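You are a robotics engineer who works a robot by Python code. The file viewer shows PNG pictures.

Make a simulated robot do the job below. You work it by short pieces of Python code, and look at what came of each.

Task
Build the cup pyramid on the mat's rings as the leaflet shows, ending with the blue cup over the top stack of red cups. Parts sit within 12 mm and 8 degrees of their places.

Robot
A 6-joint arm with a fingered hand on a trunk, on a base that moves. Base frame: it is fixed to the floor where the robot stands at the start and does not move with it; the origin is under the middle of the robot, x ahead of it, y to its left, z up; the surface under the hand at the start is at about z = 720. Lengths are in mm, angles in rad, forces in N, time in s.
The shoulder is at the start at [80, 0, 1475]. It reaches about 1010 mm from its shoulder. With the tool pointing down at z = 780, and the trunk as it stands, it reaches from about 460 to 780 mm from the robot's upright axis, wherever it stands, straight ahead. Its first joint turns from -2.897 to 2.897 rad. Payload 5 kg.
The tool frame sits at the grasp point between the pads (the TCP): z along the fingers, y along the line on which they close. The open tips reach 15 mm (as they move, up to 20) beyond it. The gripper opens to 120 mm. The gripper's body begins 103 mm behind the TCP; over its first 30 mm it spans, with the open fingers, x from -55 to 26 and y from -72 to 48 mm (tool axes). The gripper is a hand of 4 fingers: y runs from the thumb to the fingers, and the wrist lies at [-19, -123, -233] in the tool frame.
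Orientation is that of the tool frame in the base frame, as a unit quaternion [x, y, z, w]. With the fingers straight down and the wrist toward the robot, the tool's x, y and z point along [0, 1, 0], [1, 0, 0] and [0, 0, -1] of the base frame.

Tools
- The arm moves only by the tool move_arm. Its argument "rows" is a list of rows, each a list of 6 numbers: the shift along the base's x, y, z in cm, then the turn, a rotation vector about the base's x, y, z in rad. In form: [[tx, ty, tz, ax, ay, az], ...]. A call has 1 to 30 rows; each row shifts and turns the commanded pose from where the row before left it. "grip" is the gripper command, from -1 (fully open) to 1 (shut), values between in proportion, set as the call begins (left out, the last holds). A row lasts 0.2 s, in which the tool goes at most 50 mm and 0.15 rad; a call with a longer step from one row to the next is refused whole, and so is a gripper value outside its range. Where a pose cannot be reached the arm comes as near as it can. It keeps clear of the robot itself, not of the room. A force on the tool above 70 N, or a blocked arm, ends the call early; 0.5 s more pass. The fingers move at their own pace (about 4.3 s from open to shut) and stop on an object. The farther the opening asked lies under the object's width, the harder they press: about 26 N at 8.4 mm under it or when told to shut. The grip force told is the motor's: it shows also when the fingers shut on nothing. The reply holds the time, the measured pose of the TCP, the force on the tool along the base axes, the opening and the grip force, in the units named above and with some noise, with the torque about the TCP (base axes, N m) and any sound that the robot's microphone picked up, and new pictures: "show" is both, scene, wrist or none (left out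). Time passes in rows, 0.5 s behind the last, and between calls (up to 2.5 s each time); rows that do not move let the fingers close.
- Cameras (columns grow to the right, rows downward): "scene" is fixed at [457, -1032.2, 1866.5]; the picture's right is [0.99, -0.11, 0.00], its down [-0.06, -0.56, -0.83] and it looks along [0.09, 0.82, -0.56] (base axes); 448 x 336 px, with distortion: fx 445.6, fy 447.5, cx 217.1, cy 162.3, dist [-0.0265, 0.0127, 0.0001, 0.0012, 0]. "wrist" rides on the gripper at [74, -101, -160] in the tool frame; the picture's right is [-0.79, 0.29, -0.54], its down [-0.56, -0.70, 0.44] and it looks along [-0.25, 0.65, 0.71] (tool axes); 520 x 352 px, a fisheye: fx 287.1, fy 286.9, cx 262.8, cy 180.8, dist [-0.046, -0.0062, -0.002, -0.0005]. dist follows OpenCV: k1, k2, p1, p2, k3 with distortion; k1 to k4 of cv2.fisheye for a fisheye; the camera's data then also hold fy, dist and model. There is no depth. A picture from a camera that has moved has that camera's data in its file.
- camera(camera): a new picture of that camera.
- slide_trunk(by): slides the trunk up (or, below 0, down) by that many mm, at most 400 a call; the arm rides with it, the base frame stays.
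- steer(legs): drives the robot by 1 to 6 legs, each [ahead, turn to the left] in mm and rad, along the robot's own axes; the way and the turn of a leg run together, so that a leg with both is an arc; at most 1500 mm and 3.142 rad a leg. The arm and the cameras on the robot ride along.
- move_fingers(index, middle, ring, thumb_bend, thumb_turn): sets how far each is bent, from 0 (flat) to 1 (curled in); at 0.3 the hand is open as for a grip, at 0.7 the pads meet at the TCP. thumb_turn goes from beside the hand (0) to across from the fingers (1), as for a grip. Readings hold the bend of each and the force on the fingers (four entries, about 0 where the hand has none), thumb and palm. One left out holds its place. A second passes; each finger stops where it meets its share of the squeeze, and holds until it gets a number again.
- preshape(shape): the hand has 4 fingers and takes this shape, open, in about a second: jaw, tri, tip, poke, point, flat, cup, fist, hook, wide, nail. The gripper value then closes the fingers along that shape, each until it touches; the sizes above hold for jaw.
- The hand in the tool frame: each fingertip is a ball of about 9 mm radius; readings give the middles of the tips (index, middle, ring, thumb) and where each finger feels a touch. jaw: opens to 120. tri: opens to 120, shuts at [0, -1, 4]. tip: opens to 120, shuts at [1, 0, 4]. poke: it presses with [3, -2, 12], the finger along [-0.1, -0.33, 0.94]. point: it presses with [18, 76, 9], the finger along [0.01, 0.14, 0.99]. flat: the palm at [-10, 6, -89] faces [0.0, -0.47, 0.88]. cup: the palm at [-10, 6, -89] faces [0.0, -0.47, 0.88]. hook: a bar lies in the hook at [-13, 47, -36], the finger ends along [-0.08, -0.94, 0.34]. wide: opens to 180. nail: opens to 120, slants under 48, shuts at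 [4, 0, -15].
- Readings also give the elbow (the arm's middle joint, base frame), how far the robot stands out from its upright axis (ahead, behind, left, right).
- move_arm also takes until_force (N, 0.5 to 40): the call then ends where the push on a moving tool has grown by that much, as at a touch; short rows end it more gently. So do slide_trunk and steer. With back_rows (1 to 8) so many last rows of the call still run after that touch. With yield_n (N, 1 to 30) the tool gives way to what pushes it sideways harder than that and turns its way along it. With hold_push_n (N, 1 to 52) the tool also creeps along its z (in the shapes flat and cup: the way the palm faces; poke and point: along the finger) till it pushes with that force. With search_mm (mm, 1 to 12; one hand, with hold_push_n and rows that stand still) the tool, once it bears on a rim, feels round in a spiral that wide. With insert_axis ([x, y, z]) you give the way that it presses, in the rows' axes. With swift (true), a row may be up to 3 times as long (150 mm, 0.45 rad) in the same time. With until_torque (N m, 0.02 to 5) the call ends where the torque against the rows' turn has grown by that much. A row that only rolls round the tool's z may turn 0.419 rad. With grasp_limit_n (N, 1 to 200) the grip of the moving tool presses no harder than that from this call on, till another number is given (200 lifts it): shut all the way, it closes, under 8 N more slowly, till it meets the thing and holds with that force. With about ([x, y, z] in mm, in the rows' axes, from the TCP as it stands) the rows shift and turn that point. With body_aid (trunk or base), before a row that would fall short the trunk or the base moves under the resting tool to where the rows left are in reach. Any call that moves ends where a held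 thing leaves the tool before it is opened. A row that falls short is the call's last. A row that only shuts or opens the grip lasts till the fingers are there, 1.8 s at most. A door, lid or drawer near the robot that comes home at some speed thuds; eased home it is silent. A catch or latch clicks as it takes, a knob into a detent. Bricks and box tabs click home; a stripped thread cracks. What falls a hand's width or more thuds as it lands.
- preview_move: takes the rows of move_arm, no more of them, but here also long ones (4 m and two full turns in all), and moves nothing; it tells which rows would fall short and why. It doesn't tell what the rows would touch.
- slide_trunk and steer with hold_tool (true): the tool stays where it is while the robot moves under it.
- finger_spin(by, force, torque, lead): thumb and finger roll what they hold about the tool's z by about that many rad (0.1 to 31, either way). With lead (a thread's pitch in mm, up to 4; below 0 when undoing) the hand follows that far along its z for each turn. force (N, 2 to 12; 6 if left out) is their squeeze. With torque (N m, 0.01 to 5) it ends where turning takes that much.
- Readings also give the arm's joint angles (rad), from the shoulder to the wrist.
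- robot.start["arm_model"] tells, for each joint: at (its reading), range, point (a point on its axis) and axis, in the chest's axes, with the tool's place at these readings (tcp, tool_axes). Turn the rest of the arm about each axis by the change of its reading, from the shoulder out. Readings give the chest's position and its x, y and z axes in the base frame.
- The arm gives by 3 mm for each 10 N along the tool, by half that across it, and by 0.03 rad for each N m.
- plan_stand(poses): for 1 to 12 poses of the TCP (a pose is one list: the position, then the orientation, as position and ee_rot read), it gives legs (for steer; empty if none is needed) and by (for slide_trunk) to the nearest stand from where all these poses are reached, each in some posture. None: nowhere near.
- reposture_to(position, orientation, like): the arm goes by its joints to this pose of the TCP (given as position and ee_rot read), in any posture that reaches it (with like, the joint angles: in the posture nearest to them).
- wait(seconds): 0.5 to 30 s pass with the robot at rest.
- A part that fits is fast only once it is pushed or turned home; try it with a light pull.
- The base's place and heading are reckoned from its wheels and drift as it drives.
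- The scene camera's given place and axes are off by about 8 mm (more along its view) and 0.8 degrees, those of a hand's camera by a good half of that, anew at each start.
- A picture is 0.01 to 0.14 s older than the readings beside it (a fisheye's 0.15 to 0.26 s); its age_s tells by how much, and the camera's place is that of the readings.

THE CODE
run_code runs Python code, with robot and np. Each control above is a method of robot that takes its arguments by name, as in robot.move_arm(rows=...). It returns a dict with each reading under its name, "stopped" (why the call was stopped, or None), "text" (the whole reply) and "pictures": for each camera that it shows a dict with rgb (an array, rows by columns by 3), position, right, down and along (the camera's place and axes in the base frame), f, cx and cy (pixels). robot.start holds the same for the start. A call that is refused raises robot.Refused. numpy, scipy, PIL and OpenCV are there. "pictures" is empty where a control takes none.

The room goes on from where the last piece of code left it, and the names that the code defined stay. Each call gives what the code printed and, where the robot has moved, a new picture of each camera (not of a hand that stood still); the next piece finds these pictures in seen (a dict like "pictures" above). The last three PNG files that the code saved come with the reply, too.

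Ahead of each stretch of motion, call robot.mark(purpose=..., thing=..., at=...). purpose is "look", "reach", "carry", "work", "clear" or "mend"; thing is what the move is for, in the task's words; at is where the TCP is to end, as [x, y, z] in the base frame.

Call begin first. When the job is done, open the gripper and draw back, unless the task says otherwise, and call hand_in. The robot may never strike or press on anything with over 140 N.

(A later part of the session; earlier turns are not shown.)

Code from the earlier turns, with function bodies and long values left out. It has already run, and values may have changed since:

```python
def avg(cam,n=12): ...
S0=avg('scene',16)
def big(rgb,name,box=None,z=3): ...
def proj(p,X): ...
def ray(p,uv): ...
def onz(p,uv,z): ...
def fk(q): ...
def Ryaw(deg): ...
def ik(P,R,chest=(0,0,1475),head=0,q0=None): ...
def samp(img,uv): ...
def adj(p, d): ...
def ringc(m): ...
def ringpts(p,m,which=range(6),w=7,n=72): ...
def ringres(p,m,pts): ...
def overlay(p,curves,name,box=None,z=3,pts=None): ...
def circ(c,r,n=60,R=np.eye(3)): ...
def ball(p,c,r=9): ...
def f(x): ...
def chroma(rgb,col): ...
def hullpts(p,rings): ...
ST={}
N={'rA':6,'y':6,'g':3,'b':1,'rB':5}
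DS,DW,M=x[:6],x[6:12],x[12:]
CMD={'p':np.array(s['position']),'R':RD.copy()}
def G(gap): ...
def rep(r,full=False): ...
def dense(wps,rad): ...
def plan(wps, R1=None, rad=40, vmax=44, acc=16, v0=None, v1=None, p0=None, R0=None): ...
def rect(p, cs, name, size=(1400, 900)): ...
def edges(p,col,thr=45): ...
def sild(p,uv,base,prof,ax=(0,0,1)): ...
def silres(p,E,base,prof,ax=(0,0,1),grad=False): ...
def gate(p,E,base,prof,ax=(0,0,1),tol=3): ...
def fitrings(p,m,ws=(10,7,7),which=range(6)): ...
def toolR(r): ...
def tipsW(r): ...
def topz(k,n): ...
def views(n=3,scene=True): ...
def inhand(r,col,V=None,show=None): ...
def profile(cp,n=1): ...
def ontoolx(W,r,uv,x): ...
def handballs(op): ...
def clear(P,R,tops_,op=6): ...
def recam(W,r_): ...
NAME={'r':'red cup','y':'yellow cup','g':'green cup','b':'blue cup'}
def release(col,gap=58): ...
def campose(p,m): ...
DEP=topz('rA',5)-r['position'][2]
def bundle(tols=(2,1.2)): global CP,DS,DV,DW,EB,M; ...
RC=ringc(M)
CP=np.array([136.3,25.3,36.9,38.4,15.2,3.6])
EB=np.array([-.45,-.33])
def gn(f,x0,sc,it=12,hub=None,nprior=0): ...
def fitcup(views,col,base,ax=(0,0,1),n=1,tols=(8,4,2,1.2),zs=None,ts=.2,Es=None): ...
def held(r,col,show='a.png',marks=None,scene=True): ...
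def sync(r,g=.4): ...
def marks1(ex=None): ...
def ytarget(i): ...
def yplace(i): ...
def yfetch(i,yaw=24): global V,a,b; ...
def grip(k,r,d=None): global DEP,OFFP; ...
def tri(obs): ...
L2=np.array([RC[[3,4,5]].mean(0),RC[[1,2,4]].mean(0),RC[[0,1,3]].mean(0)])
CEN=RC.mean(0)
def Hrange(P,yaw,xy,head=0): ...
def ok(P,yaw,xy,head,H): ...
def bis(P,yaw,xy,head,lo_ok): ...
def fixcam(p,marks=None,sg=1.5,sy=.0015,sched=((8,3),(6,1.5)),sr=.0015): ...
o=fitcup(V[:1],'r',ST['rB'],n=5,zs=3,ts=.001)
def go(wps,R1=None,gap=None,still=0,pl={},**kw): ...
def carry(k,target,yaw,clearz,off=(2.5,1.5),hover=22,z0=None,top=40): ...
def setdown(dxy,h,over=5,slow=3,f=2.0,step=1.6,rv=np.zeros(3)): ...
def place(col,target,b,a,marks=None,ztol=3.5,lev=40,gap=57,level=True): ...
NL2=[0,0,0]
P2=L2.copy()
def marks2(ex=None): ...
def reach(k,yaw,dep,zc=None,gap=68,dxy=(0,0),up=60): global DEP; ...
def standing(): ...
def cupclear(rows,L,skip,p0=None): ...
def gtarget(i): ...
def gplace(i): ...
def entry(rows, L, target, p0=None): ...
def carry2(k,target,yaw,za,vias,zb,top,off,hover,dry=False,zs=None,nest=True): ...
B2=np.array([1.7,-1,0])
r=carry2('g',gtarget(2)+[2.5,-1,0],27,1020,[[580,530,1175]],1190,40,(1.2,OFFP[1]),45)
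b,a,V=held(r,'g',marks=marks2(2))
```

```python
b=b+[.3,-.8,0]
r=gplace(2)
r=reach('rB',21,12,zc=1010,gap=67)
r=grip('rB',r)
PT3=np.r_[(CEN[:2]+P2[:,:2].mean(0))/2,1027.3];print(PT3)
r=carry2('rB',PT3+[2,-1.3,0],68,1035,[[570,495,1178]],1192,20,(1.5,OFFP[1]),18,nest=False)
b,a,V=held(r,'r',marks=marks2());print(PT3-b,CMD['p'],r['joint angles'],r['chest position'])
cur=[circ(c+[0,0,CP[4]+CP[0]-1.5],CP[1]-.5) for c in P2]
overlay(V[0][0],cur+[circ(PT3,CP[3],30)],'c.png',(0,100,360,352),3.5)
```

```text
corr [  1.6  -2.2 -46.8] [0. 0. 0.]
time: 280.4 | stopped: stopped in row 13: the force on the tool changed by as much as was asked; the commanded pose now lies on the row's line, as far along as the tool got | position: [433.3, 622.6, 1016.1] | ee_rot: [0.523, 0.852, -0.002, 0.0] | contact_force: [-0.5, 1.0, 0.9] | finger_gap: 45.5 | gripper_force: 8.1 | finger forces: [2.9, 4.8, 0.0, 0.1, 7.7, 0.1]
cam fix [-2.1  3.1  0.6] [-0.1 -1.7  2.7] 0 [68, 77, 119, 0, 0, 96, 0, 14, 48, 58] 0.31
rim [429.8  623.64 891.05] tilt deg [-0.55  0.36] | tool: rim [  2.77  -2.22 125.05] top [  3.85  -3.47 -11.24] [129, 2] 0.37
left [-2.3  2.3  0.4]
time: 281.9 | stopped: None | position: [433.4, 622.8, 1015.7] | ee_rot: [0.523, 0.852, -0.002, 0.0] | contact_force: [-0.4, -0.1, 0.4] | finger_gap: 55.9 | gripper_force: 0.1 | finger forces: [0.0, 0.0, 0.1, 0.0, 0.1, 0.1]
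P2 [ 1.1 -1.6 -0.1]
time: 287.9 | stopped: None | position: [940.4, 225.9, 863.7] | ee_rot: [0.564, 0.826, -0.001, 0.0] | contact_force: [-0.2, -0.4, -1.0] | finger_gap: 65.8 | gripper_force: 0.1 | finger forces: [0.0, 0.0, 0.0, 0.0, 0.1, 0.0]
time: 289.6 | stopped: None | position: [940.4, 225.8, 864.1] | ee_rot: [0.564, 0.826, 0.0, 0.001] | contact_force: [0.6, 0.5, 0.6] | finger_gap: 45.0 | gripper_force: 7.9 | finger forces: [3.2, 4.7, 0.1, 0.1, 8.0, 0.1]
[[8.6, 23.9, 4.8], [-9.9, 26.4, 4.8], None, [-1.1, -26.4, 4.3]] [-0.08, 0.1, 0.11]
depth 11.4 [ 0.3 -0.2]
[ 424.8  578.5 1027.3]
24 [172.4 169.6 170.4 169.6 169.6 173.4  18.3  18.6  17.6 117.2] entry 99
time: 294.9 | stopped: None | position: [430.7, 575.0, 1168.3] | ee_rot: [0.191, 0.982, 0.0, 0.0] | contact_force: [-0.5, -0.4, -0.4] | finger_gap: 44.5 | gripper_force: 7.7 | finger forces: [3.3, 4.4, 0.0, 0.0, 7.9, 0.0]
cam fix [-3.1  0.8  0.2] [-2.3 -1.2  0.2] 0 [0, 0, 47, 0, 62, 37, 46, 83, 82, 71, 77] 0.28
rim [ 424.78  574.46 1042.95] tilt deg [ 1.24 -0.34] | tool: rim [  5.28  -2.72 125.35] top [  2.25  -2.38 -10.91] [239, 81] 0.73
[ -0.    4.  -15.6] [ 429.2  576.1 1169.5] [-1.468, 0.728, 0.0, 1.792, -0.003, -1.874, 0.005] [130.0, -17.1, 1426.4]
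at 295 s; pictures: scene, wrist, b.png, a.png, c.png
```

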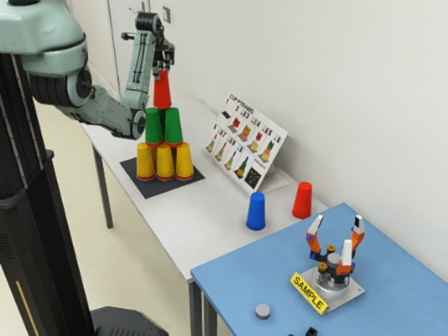

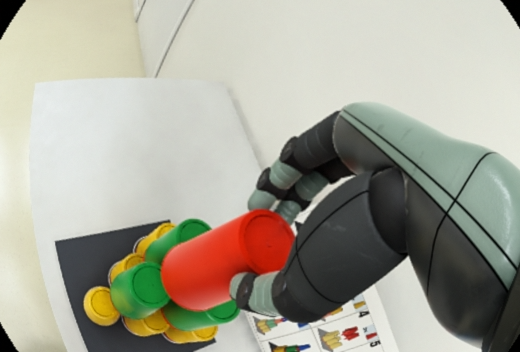

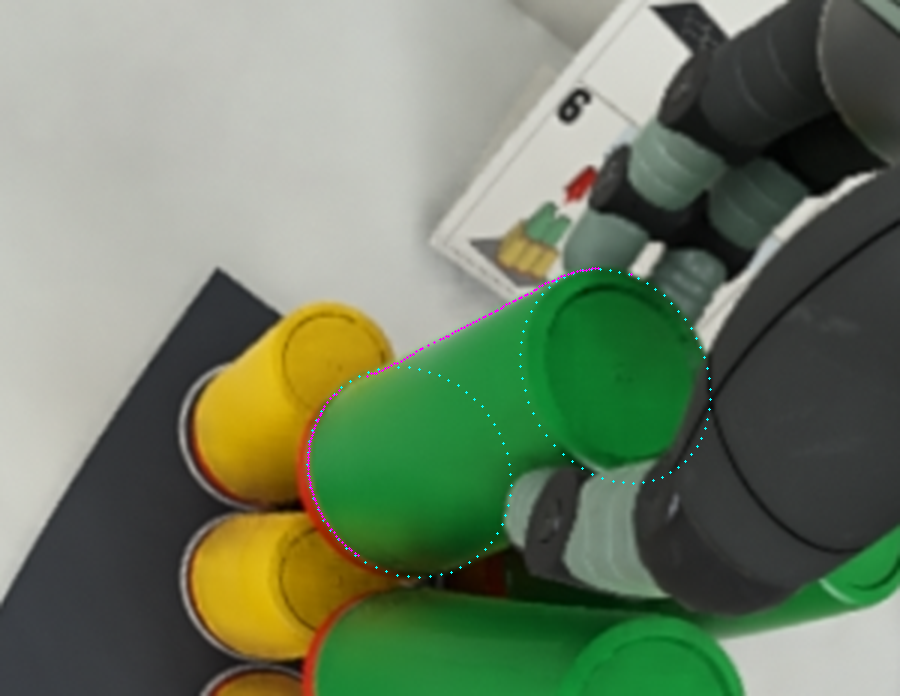

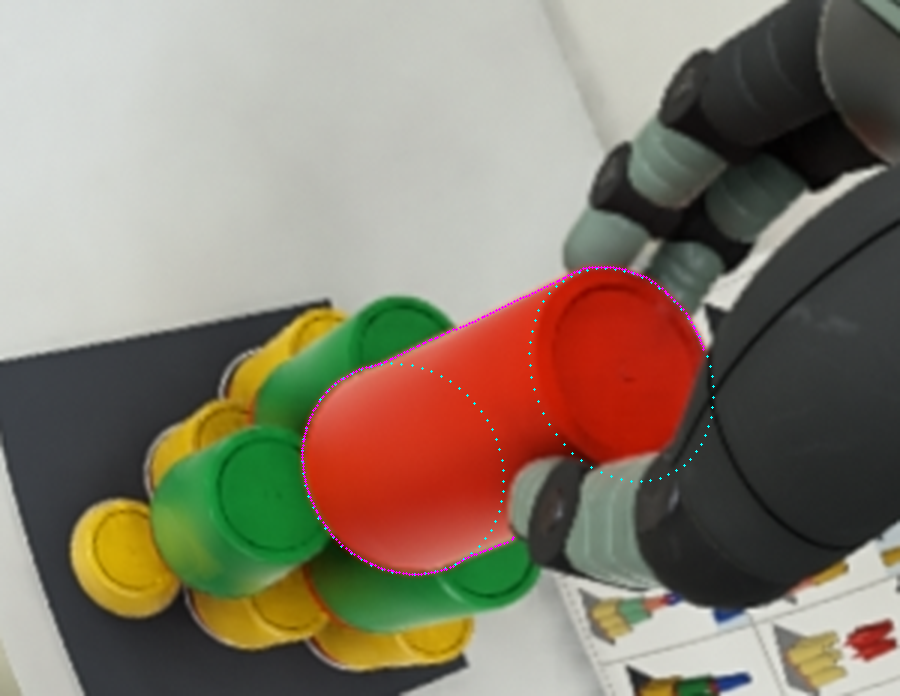

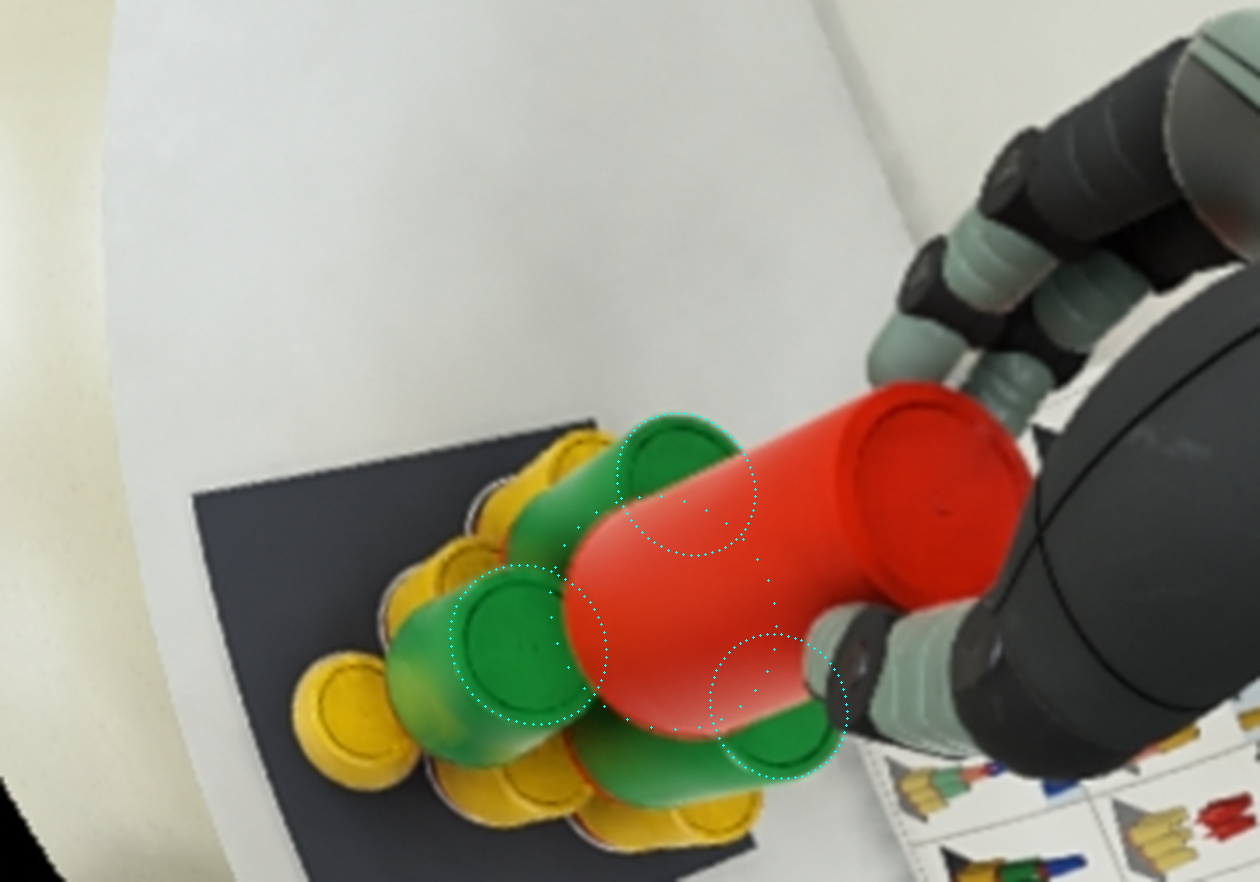

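```python
r=place('r',PT3,b,a,marks2(),gap=60);PT3=place.b.copy();NT=1
r=reach('rB',21,13,zc=1060,gap=68,dxy=(0,.5))
r=grip('rB',r);print(r['joint angles'],r['trunk travel left (down, up)'])
V=views();o=fitcup(V[1:],'r',PT3,zs=.3,ts=.02,tols=(4,2));print(o[0],np.degrees(o[1][:2]),PT3)
overlay(V[1][0],[circ(PT3+[0,0,1],CP[3]),circ(PT3+[0,0,CP[0]-1.5],CP[1]-.5)],'c.png',(110,55,230,205),6)
```

```text
corr [ -2.4   4.7 -15.6] [-0.3 -1.   0. ]
time: 297.2 | stopped: stopped in row 8: the force on the tool changed by as much as was asked; the commanded pose now lies on the row's line, as far along as the tool got | position: [427.4, 582.8, 1152.3] | ee_rot: [0.191, 0.982, 0.001, 0.006] | contact_force: [0.2, 0.5, 0.1] | finger_gap: 44.0 | gripper_force: 8.0 | finger forces: [2.9, 4.4, 0.0, 0.0, 7.5, 0.2]
cam fix [-2.4  2.4 -0.1] [ 0.2 -0.9  1.1] 0 [0, 0, 52, 0, 57, 41, 47, 79, 90, 83, 80] 0.28
rim [ 426.97  582.62 1027.13] tilt deg [-0.46 -0.49] | tool: rim [  1.76  -0.86 125.16] top [  0.8   -1.76 -11.14] [234, 74] 0.67
left [-2.2 -4.2  0.2]
Traceback (most recent call last):
  File "code51", line 2, in <module>
    r=place('r',PT3,b,a,marks2(),gap=60);PT3=place.b.copy();NT=1
  File "code44", line 16, in place
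    assert r['stopped'] and abs(d[2])<ztol and np.linalg.norm(d[:2])<4.5
           ^^^^^^^^^^^^^^^^^^^^^^^^^^^^^^^^^^^^^^^^^^^^^^^^^^^^^^^^^^^^^
AssertionError
at 297 s; pictures: scene, wrist, b.png
```

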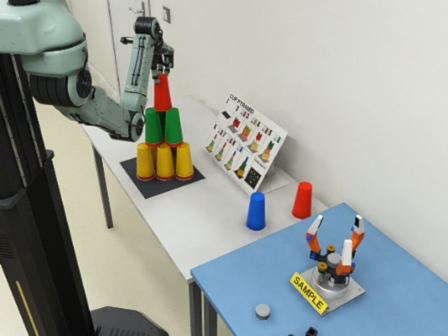

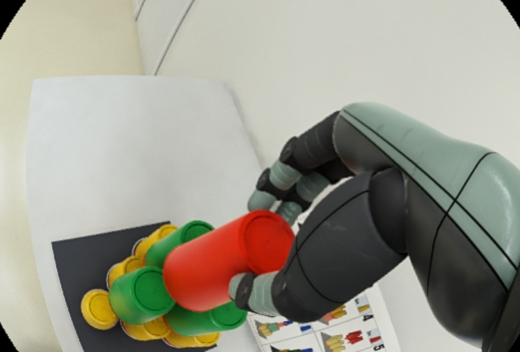

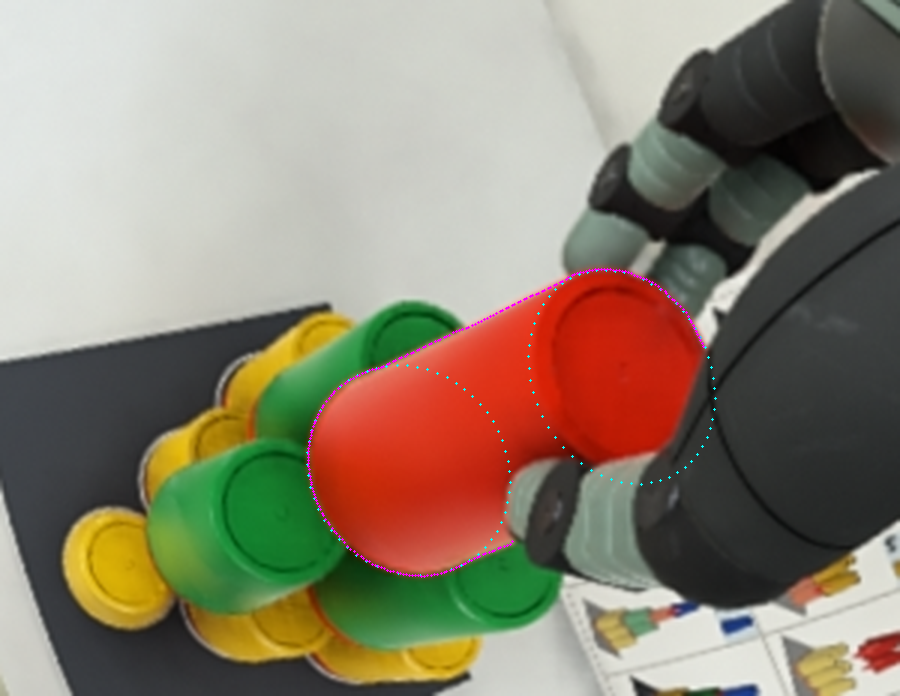

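```python
r=release('r',60);sync(r);PT3=place.b.copy();NT=1
r=reach('rB',21,13,zc=1060,gap=68,dxy=(0,.5))
r=grip('rB',r);print(r['joint angles'],r['trunk travel left (down, up)'])
V=views();o=fitcup(V[1:],'r',PT3,zs=.3,ts=.02,tols=(4,2));print(o[0],np.degrees(o[1][:2]),PT3)
overlay(V[1][0],[circ(PT3+[0,0,1],CP[3]),circ(PT3+[0,0,CP[0]-1.5],CP[1]-.5)],'c.png',(110,55,230,205),6)
```

```text
time: 298.7 | stopped: None | position: [427.4, 582.8, 1152.1] | ee_rot: [0.191, 0.982, 0.001, 0.006] | contact_force: [0.4, 0.9, -0.2] | finger_gap: 59.5 | gripper_force: 0.1 | finger forces: [0.0, 0.0, 0.0, 0.1, 0.1, 0.1]
time: 304.5 | stopped: None | position: [941.9, 226.7, 847.4] | ee_rot: [0.565, 0.825, -0.002, 0.001] | contact_force: [0.8, 0.0, 0.0] | finger_gap: 67.2 | gripper_force: 0.1 | finger forces: [0.0, 0.1, 0.1, 0.1, 0.0, 0.0]
time: 306.4 | stopped: None | position: [941.8, 226.8, 847.0] | ee_rot: [0.565, 0.825, -0.002, 0.001] | contact_force: [0.8, 0.1, 1.3] | finger_gap: 45.8 | gripper_force: 8.2 | finger forces: [3.0, 4.4, 0.0, 0.0, 7.6, 0.0]
[[8.6, 24.0, 5.0], [-9.1, 23.9, 4.9], None, [0.9, -27.0, 4.2]] [0.09, -0.04, 0.16]
depth 12.7 [ 0.3 -1.1]
[-0.586, 0.871, 0.0, 0.476, 0.047, -0.707, -0.082] [-705.0, 135.0]
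[ 428.1  573.1 1027.1] [-0.1 -0.2] [ 427.   582.6 1027.1]
at 306 s; pictures: scene, wrist, c.png
```

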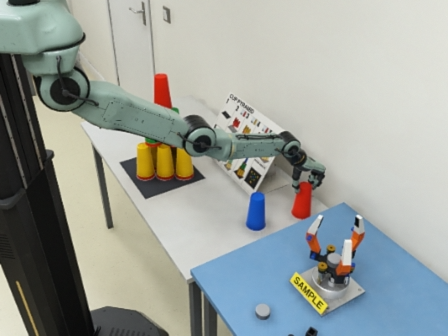

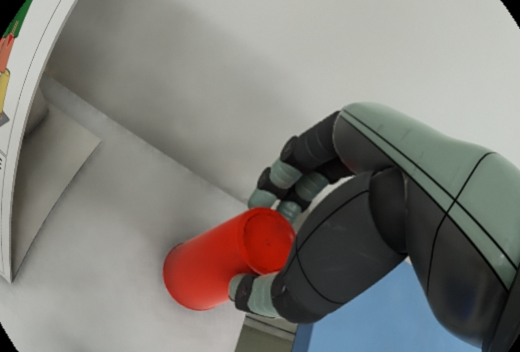

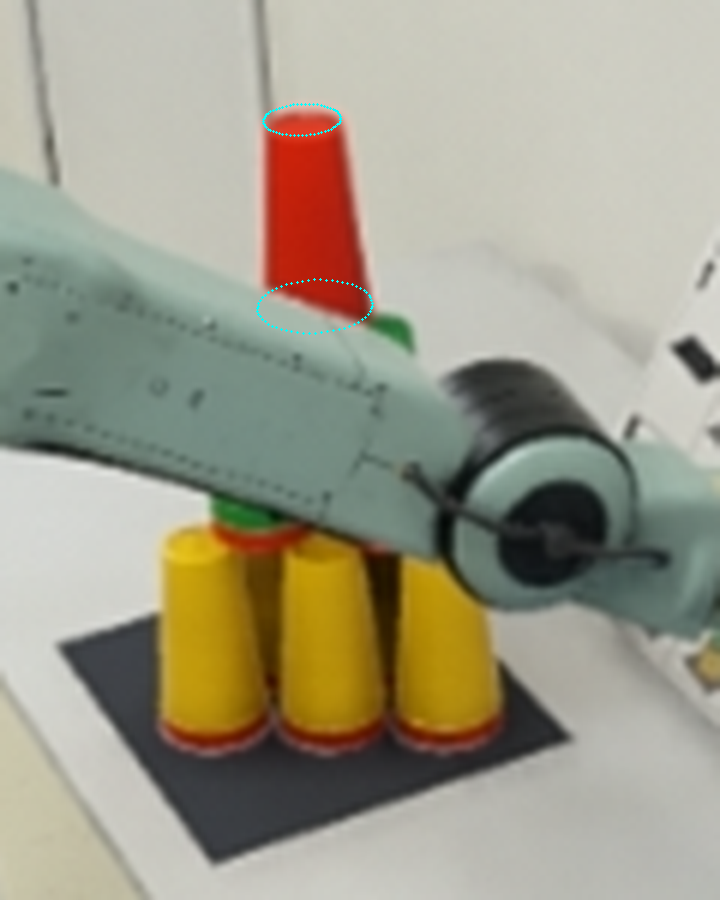

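```python
def ttarget(): return np.r_[PT3[:2]*.75+CEN[:2]*.25,PT3[2]+CP[4]*NT]
robot.mark(purpose='carry',thing='red cup',at=(ttarget()+[0,0,CP[0]-DEP]).tolist())
r=robot.slide_trunk(by=132);rep(r);CMD['p'][2]+=132;sync(r);print(r['chest position'],CMD['p'])
r=carry2('rB',ttarget()+[1.5,-.5,0],68,CMD['p'][2]+50,[[590,515,1308]],1324,28,(1.8,OFFP[1]),60,zs=CMD['p'][2]+5)
def marks3(): return marks2()
b,a,V=held(r,'r',marks=marks3());print(ttarget()-b,CMD['p'],r['joint angles'],r['chest position'])
overlay(V[0][0],[circ(PT3+[0,0,1],CP[3]),circ(b+a,CP[3])],'c.png',(80,180,320,352),5)
```

```text
time: 308.7 | stopped: None | position: [941.5, 226.1, 976.7] | ee_rot: [0.565, 0.825, -0.002, 0.001] | contact_force: [-0.1, -0.5, -0.7] | finger_gap: 45.8 | gripper_force: 8.4 | finger forces: [3.0, 4.3, 0.0, 0.0, 7.5, 0.0]
[130.7, -16.6, 1557.2] [941.6 226.3 978. ]
25 [228.1 226.6 228.5 226.6 226.6 230.   75.3  75.6  74.6 128.7] entry 19.7
time: 314.1 | stopped: None | position: [430.9, 580.6, 1227.5] | ee_rot: [0.193, 0.981, -0.001, -0.001] | contact_force: [-1.2, 0.7, 0.6] | finger_gap: 45.2 | gripper_force: 7.8 | finger forces: [3.3, 4.4, 0.0, 0.0, 7.6, 0.0]
cam fix [-2.3  0.7 -0.2] [-0.7  0.4  0.8] 0 [0, 45, 4, 55, 34, 41, 74, 71, 70, 48] 0.24
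rim [ 425.75  583.39 1103.28] tilt deg [ 0.99 -1.14] | tool: rim [  5.63   0.92 124.23] top [  2.64  -1.02 -12.02] [179, 68] 0.54
[  0.5  -1.9 -61. ] [ 430.2  581.1 1226.6] [-1.47, 0.62, 0.0, 1.735, -0.009, -1.71, 0.012] [130.2, -16.6, 1557.2]
at 314 s; pictures: scene, wrist, a.png, c.png
```

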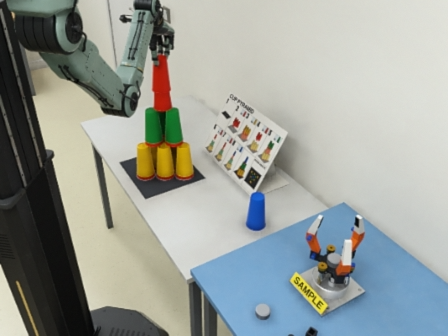

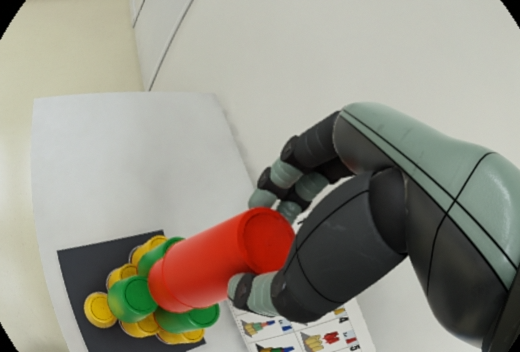

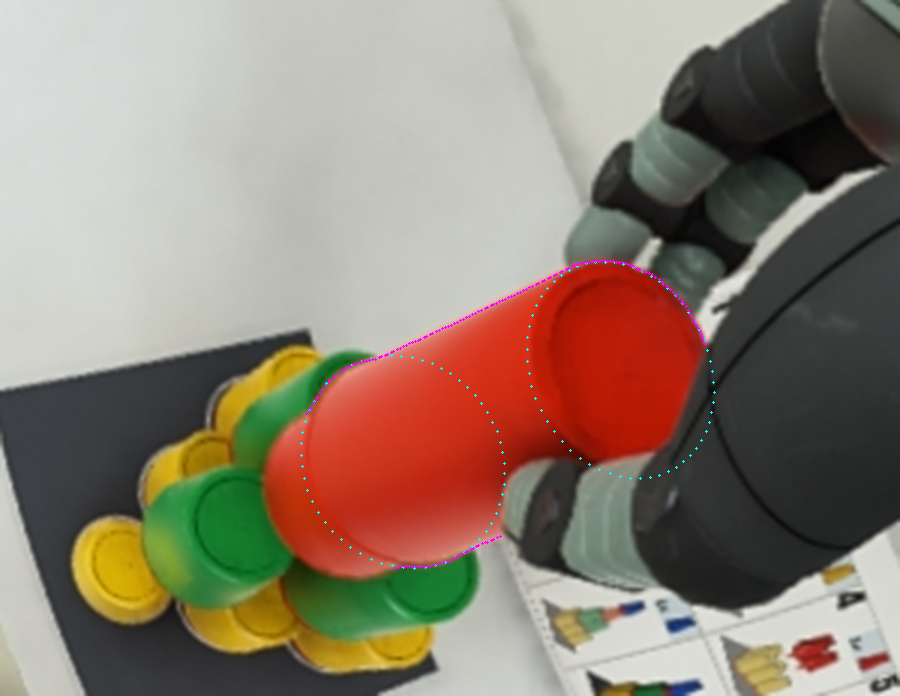

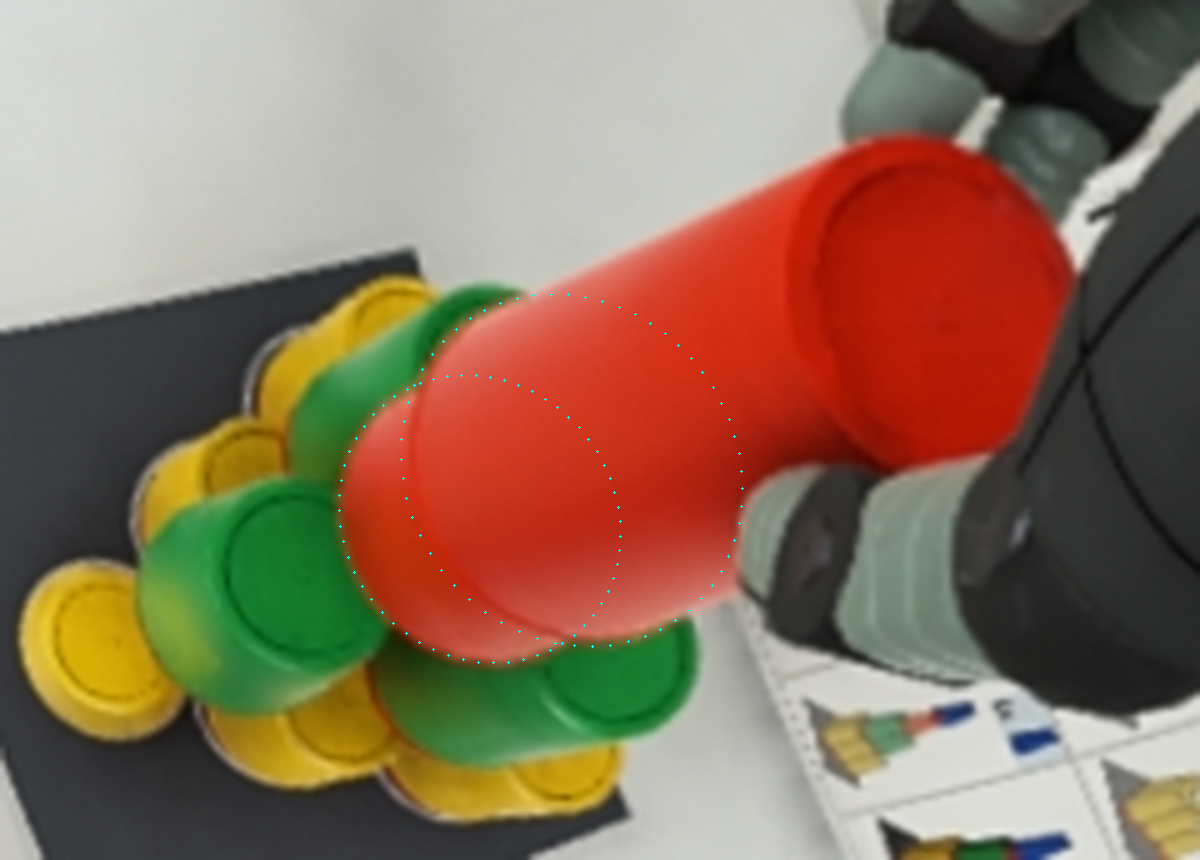

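```python
b=np.array([428.2,583.0,b[2]]);a=np.array([0,-.013,1.])
r=place('r',ttarget(),b,a,marks3(),lev=70,gap=60);print(place.b);PT3[:2]=place.b[:2];NT=2
r=reach('b',25,13,zc=1090,gap=68,dxy=(.7,.5))
r=grip('b',r);print(r['joint angles'])
carry2('b',ttarget()+[1,-.5,0],68,1060,[[600,510,1322]],1338,28,(1.8,OFFP[1]),55,dry=True)
```

```text
corr [ -2.   -0.6 -61. ] [0. 0. 0.]
time: 318.0 | stopped: stopped in row 17: the force on the tool changed by as much as was asked; the commanded pose now lies on the row's line, as far along as the tool got | position: [428.2, 583.2, 1164.8] | ee_rot: [0.193, 0.981, -0.001, -0.001] | contact_force: [-0.2, -0.2, 0.2] | finger_gap: 46.2 | gripper_force: 8.0 | finger forces: [3.2, 5.1, 0.1, 0.1, 8.0, 0.0]
cam fix [-2.2  2.2 -0.2] [1.  0.2 1. ] 0 [0, 49, 0, 61, 38, 45, 87, 86, 76, 72] 0.28
rim [ 422.62  580.42 1041.21] tilt deg [1.9  1.15] | tool: rim [  3.92  -4.39 123.61] top [  0.97  -0.47 -12.6 ] [237, 61] 0.74
left [3.6 1.1 1.1]
time: 319.4 | stopped: None | position: [428.0, 580.5, 1164.9] | ee_rot: [0.193, 0.981, -0.001, -0.001] | contact_force: [-0.1, -0.1, 0.9] | finger_gap: 60.0 | gripper_force: 0.1 | finger forces: [0.0, 0.1, 0.1, 0.1, 0.1, 0.1]
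[ 422.6  580.4 1041.2]
time: 325.1 | stopped: None | position: [750.5, 185.0, 847.4] | ee_rot: [0.537, 0.843, 0.0, 0.003] | contact_force: [-0.2, 0.7, 0.0] | finger_gap: 66.6 | gripper_force: 0.0 | finger forces: [0.1, 0.0, 0.0, 0.0, 0.0, 0.0]
time: 327.0 | stopped: None | position: [750.7, 185.1, 847.2] | ee_rot: [0.537, 0.843, 0.0, 0.003] | contact_force: [-0.6, 0.5, 1.2] | finger_gap: 43.7 | gripper_force: 7.9 | finger forces: [2.7, 4.9, 0.1, 0.0, 7.8, 0.0]
[[8.5, 23.5, 5.3], [-9.1, 25.4, 6.1], None, [0.0, -27.1, 4.0]] [-0.03, -0.12, 0.39]
depth 12.6 [ 0.3 -0.1]
[-0.611, 0.246, 0.0, 1.169, 0.079, -0.77, -0.138]
28 [238.6 236.8 238.8 236.8 236.8 239.3  85.5  85.8  84.8] entry 16.9
every row is in reach
fingertips at the last pose, as now bent (base frame): [[426.0, 612.0, 1232.0], [447.0, 603.0, 1232.0], [453.0, 559.0, 1309.0], [413.0, 547.0, 1233.0]]
at 327 s; pictures: scene, wrist, b.png
```

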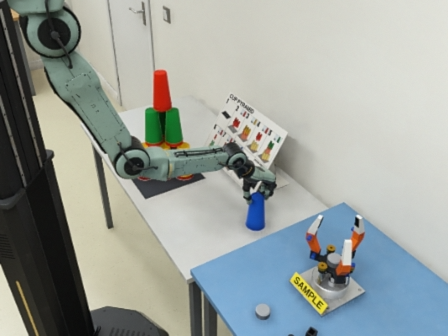

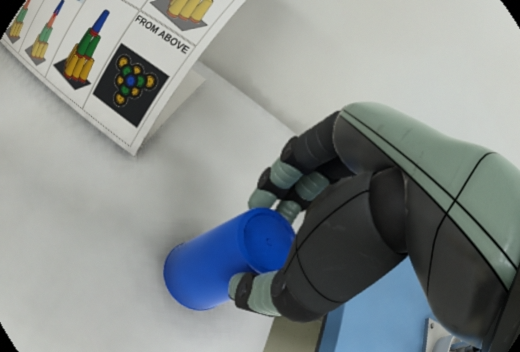

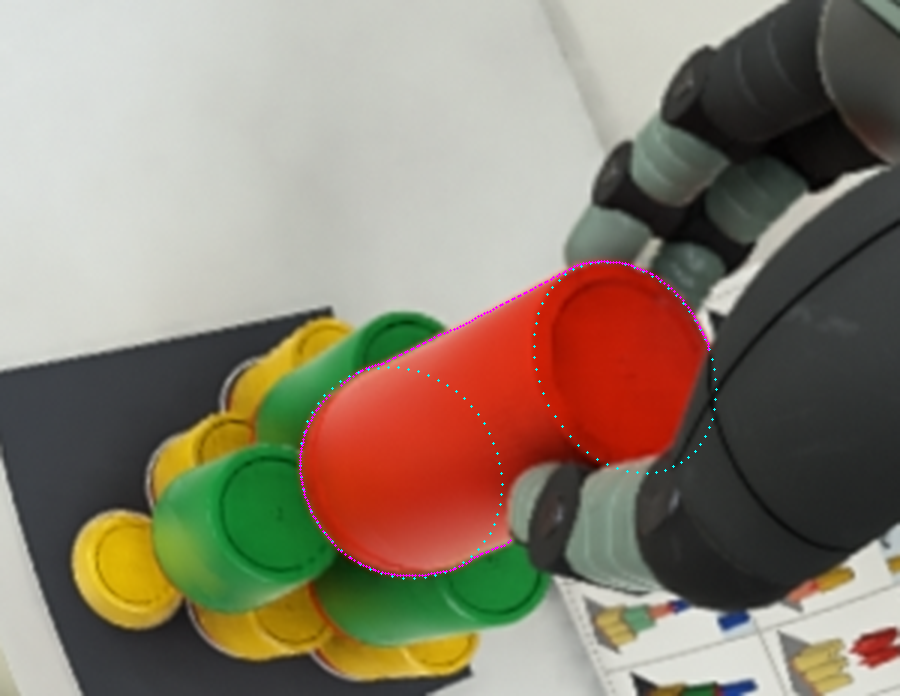

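```python
PT3[:2]=[427.0,582.7]
V=views();o=fitcup(V[1:],'r',PT3,n=2,zs=.3,ts=.02,tols=(4,2));print(o[0],np.degrees(o[1][:2]),PT3)
assert abs(o[0][0]-PT3[0])<3
r=carry2('b',ttarget()+[0,-1,0],68,1060,[[600,510,1322]],1338,28,(1.8,OFFP[1]),55)
b,a,V=held(r,'b',marks=marks3());print(ttarget()-b,CMD['p'],r['joint angles'],r['chest position'])
o=fitcup(V,'r',PT3,n=2,zs=.3,ts=.001,tols=(4,2,1.2));print('reds',o[0],[len(E) for E in o[2]])
overlay(V[0][0],[circ(PT3+[0,0,1],CP[3]),circ(b+a,CP[3])],'c.png',(80,180,320,352),5)
```

```text
[ 426.6  570.9 1027.2] [0.1 0.1] [ 427.   582.7 1027.1]
28 [238.4 236.8 238.7 236.8 236.8 239.7  85.5  85.8  84.8] entry 16.4
time: 333.3 | stopped: None | position: [428.3, 581.3, 1236.8] | ee_rot: [0.192, 0.981, 0.002, -0.002] | contact_force: [-0.3, -0.4, -0.8] | finger_gap: 44.8 | gripper_force: 7.5 | finger forces: [3.2, 4.8, 0.0, 0.1, 7.7, 0.0]
cam fix [-3.   1.9  0.2] [0.3 0.9 0.4] 0 [45, 1, 55, 33, 40, 71, 70, 68, 38] 0.27
rim [ 423.92  583.53 1112.22] tilt deg [ 0.87 -1.12] | tool: rim [  4.31   0.02 124.6 ] top [  2.02  -1.24 -11.67] [234, 75] 0.59
[  2.3  -2.  -54.7] [ 428.1  580.5 1236.5] [-1.475, 0.628, 0.0, 1.751, -0.009, -1.73, 0.014] [130.3, -16.4, 1557.2]
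reds [ 426.   581.2 1026.8] [79, 49]
at 333 s; pictures: scene, wrist, a.png, c.png
```

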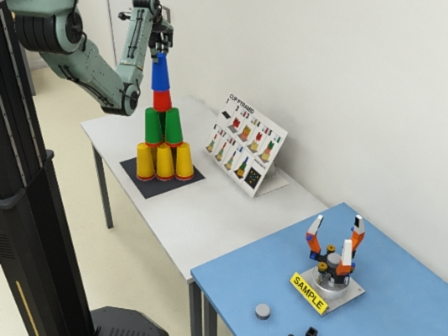

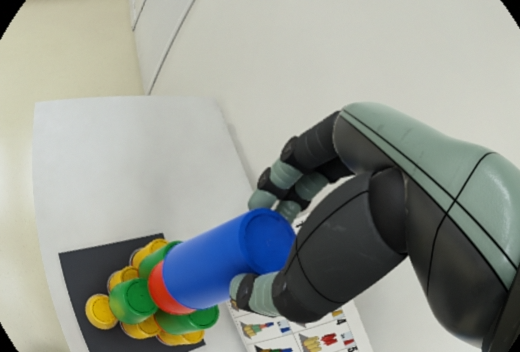

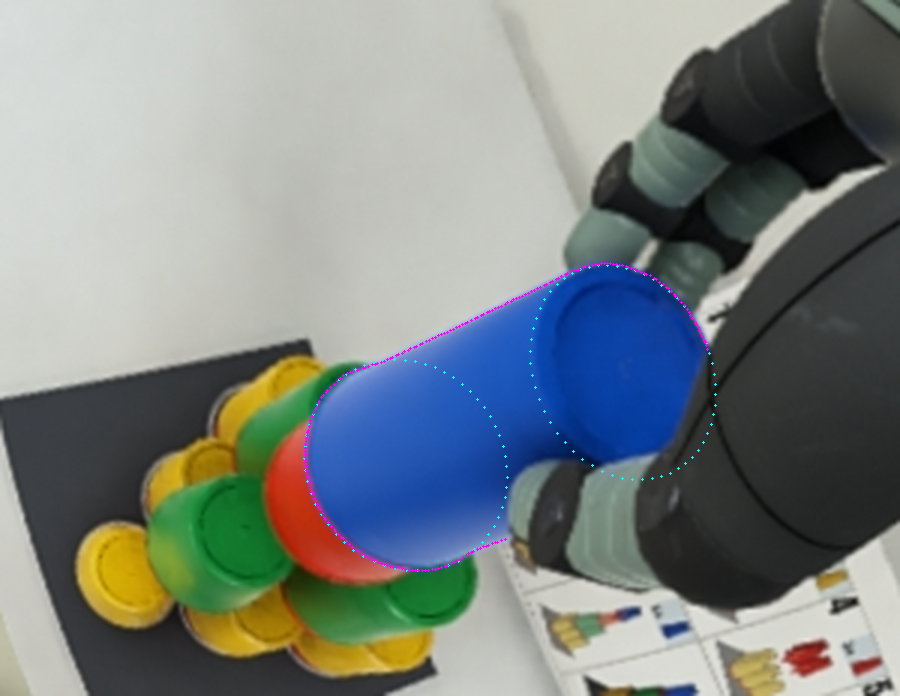

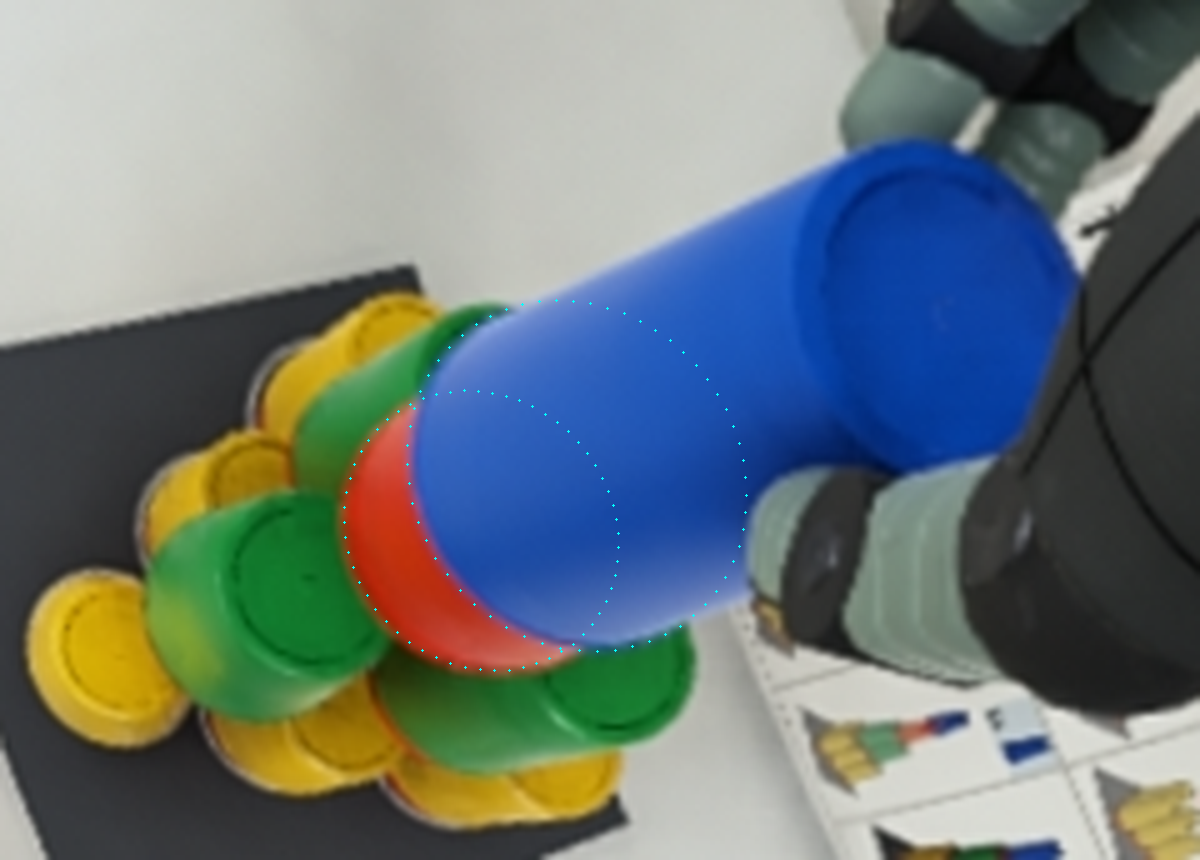

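```python
PT3[:2]=[426.2,581.5]
b=b+np.r_[a[:2]*70*.3,0];a=a*[.7,.7,1];a/=np.linalg.norm(a)
r=place('b',ttarget()+[0,-.5,0],b,a,marks3(),lev=70,gap=64);BL=place.b.copy()
END=[485,330,1160]
robot.mark(purpose='clear',thing='blue cup',at=END)
p0=CMD['p']
r=go([np.r_[p0[:2],1262],[455,445,1252],END],Ryaw(65),gap=120,still=2,pl=dict(rad=[(35,55),(45,60)]))
V=views(5)
big(V[1][0]['rgb'],'a.png',(100,40,330,260),5);big(V[0][0]['rgb'],'c.png',None,2.5)
```

```text
corr [  0.2  -1.4 -54.6] [-0.6 -0.5  0. ]
time: 336.7 | stopped: stopped in row 14: the force on the tool changed by as much as was asked; the commanded pose now lies on the row's line, as far along as the tool got | position: [427.3, 578.2, 1182.4] | ee_rot: [0.192, 0.981, -0.002, 0.003] | contact_force: [-0.7, 0.9, -0.4] | finger_gap: 44.9 | gripper_force: 7.5 | finger forces: [3.2, 4.8, 0.0, 0.0, 7.8, 0.0]
cam fix [-4.   2.1  0.4] [-0.1  0.4  1.1] 0 [49, 0, 60, 38, 44, 80, 85, 80, 55] 0.29
rim [ 426.16  580.64 1058.51] tilt deg [-0.17 -0.45] | tool: rim [  2.8    2.17 123.87] top [  1.87   0.64 -12.42] [230, 72] 0.62
left [-0.5 -0.5 -1. ]
time: 338.4 | stopped: None | position: [427.4, 578.2, 1182.6] | ee_rot: [0.192, 0.981, -0.002, 0.004] | contact_force: [0.1, -0.2, 0.9] | finger_gap: 64.2 | gripper_force: 0.0 | finger forces: [0.0, 0.0, 0.0, 0.0, 0.0, 0.0]
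time: 341.2 | stopped: None | position: [484.5, 330.6, 1159.9] | ee_rot: [0.218, 0.976, -0.001, 0.003] | contact_force: [0.5, 0.0, -0.4] | finger_gap: 112.9 | gripper_force: 0.1 | finger forces: [0.0, 0.0, 0.0, 0.0, 0.0, 0.0]
at 345 s; pictures: scene, wrist, b.png, a.png, c.png
```

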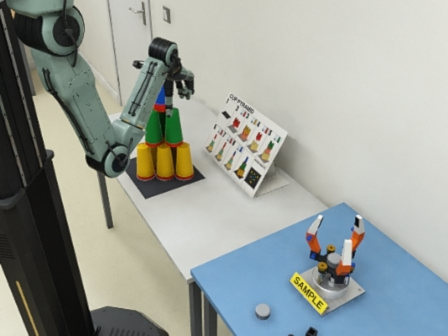

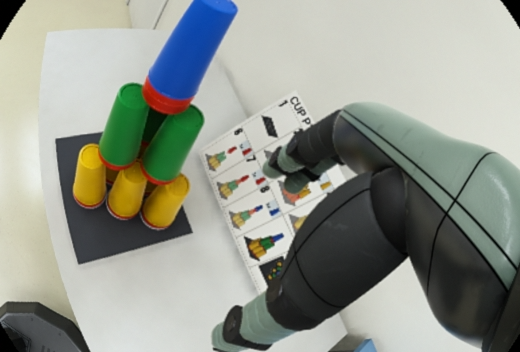

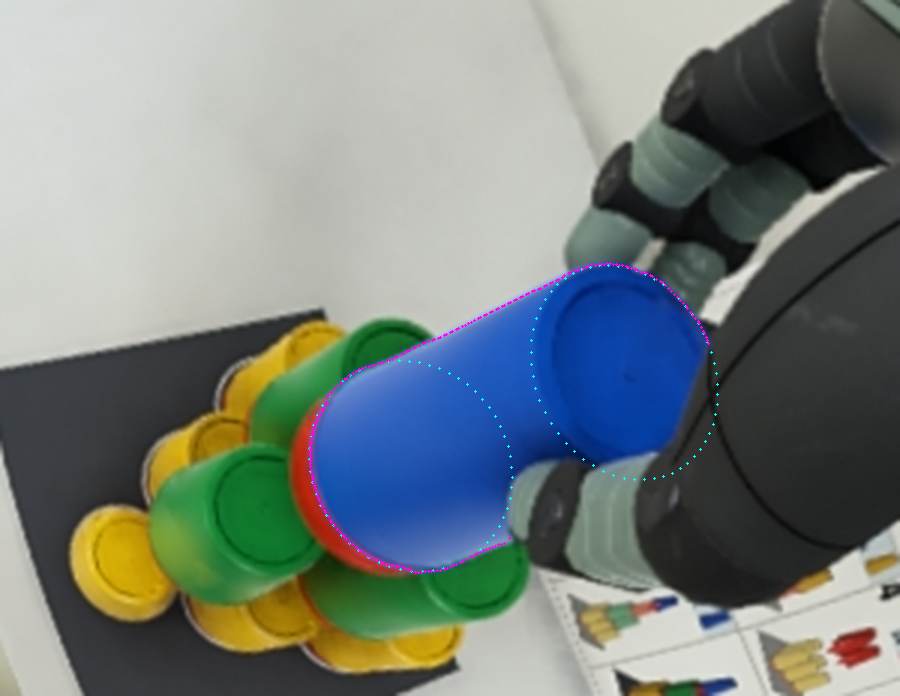

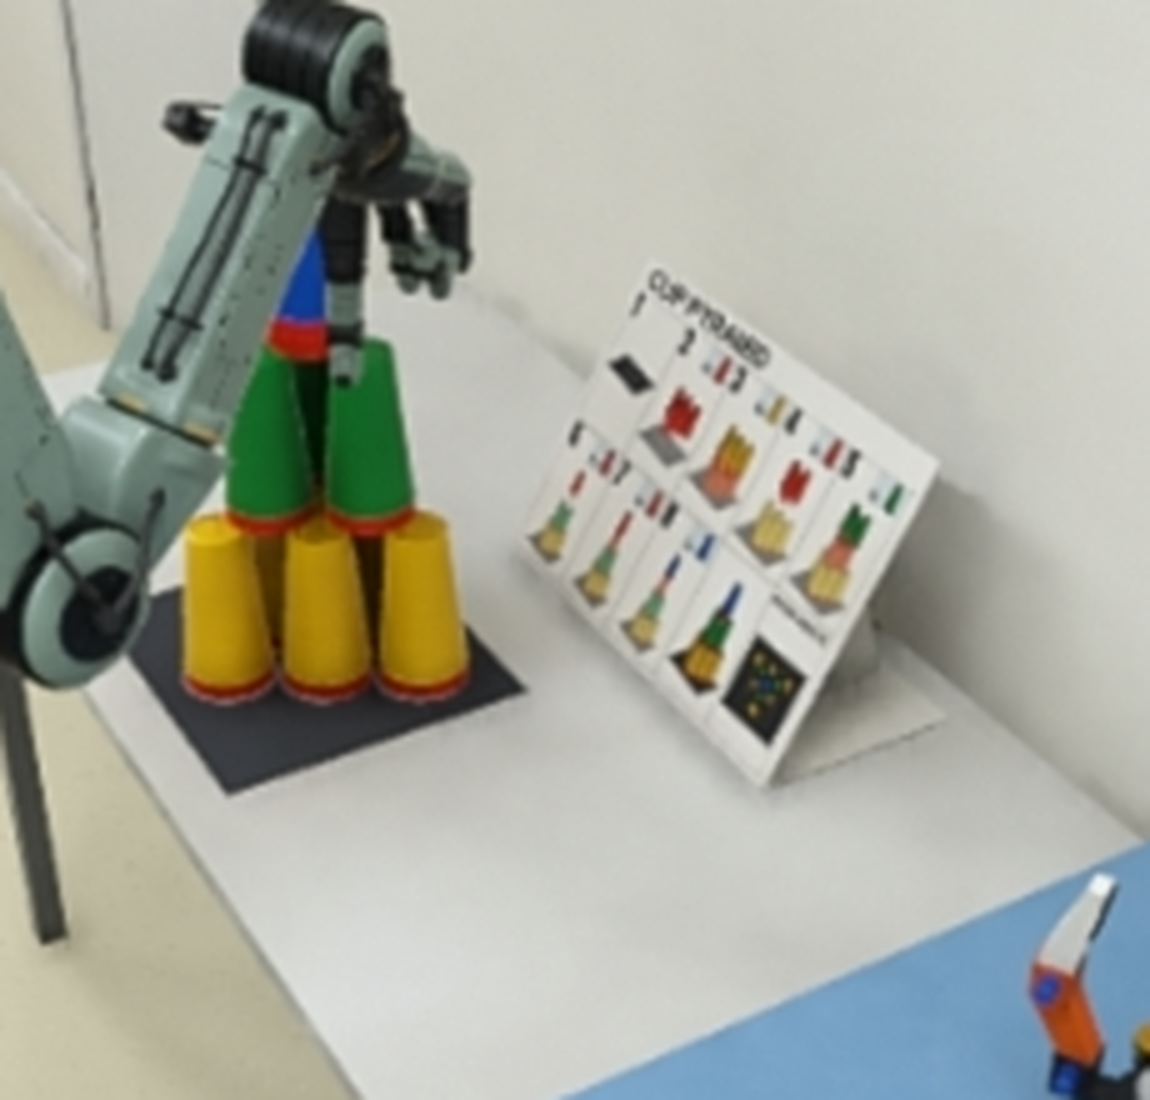

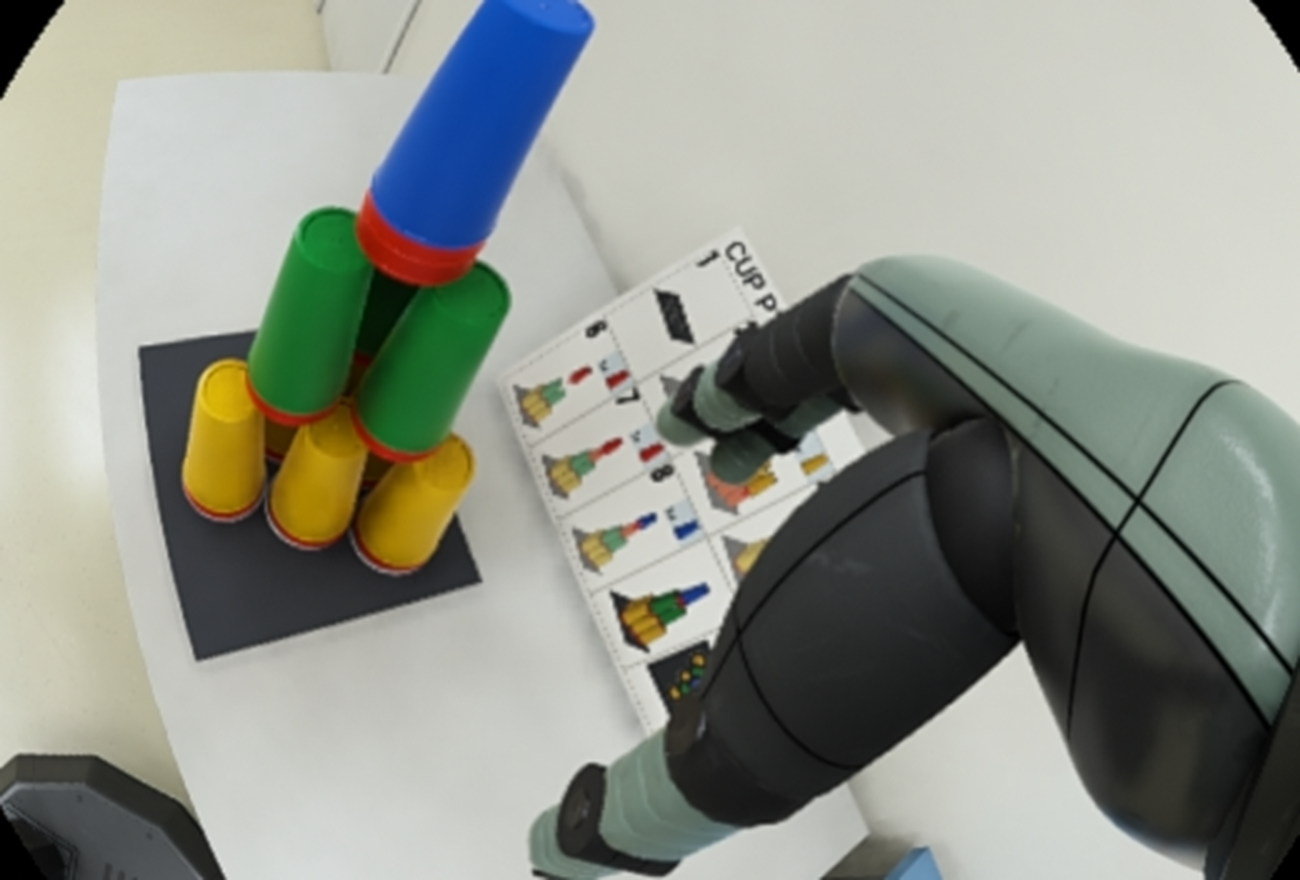

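```python
V=views(4);V[0]=(fixcam(V[0][0],marks2(),sg=3),EB[1])
nom=[('y',RC[i]+[0,0,16]) for i in (5,4,2)]+[('g',L2[i]+[0,0,15]) for i in (0,1)]+[('b',np.r_[CEN[:2],1058])]
cur=[]
for c,p in nom:
    o=fitcup(V,c,p,zs=2,ts=.03,tols=(5,3,2,1.2));print(c,'off',o[0]-p,'tilt',np.degrees(o[1][:2]),[len(E) for E in o[2]])
    cur+=[circ(p+[0,0,1],CP[3]),circ(p+[0,0,CP[0]-1.5],CP[1]-.5)]
print('mat corners',onz(V[1][0],np.array([[528,690],[228,795]])/5+[100,40]-.5,723),onz(adj(S0,DS),np.array([[528,490],[228,595]])/5+[100,80]-.5,723))
overlay(V[0][0],cur,'a.png',(40,0,270,270),4)
```

```text
cam fix [-3.2  0.2  1.5] [ 0.1  0.4 -0.3] 0 [0, 0, 94, 0, 85, 123, 115, 59, 0] 0.32
y off [-3. -0. -4.] tilt [0.1 1.6] [121, 57]
y off [ 1.2 -0.3 -3. ] tilt [0.5 0.1] [85, 35]
y off [ 2.3  0.7 -2.6] tilt [-0.3  0.3] [94, 64]
g off [ 0.4  2.8 -2.7] tilt [0.1 0.3] [115, 27]
g off [ 2.9  2.2 -2.7] tilt [ 0.2 -0.4] [58, 56]
b off [ 3.1  1.2 -1.7] tilt [ 0.1 -0.1] [211, 8]
mat corners [[590.6 491.3 723. ]
 [337.6 375.8 723. ]] [[590.6 491.3 723. ]
 [337.6 375.8 723. ]]
at 349 s; pictures: a.png
```

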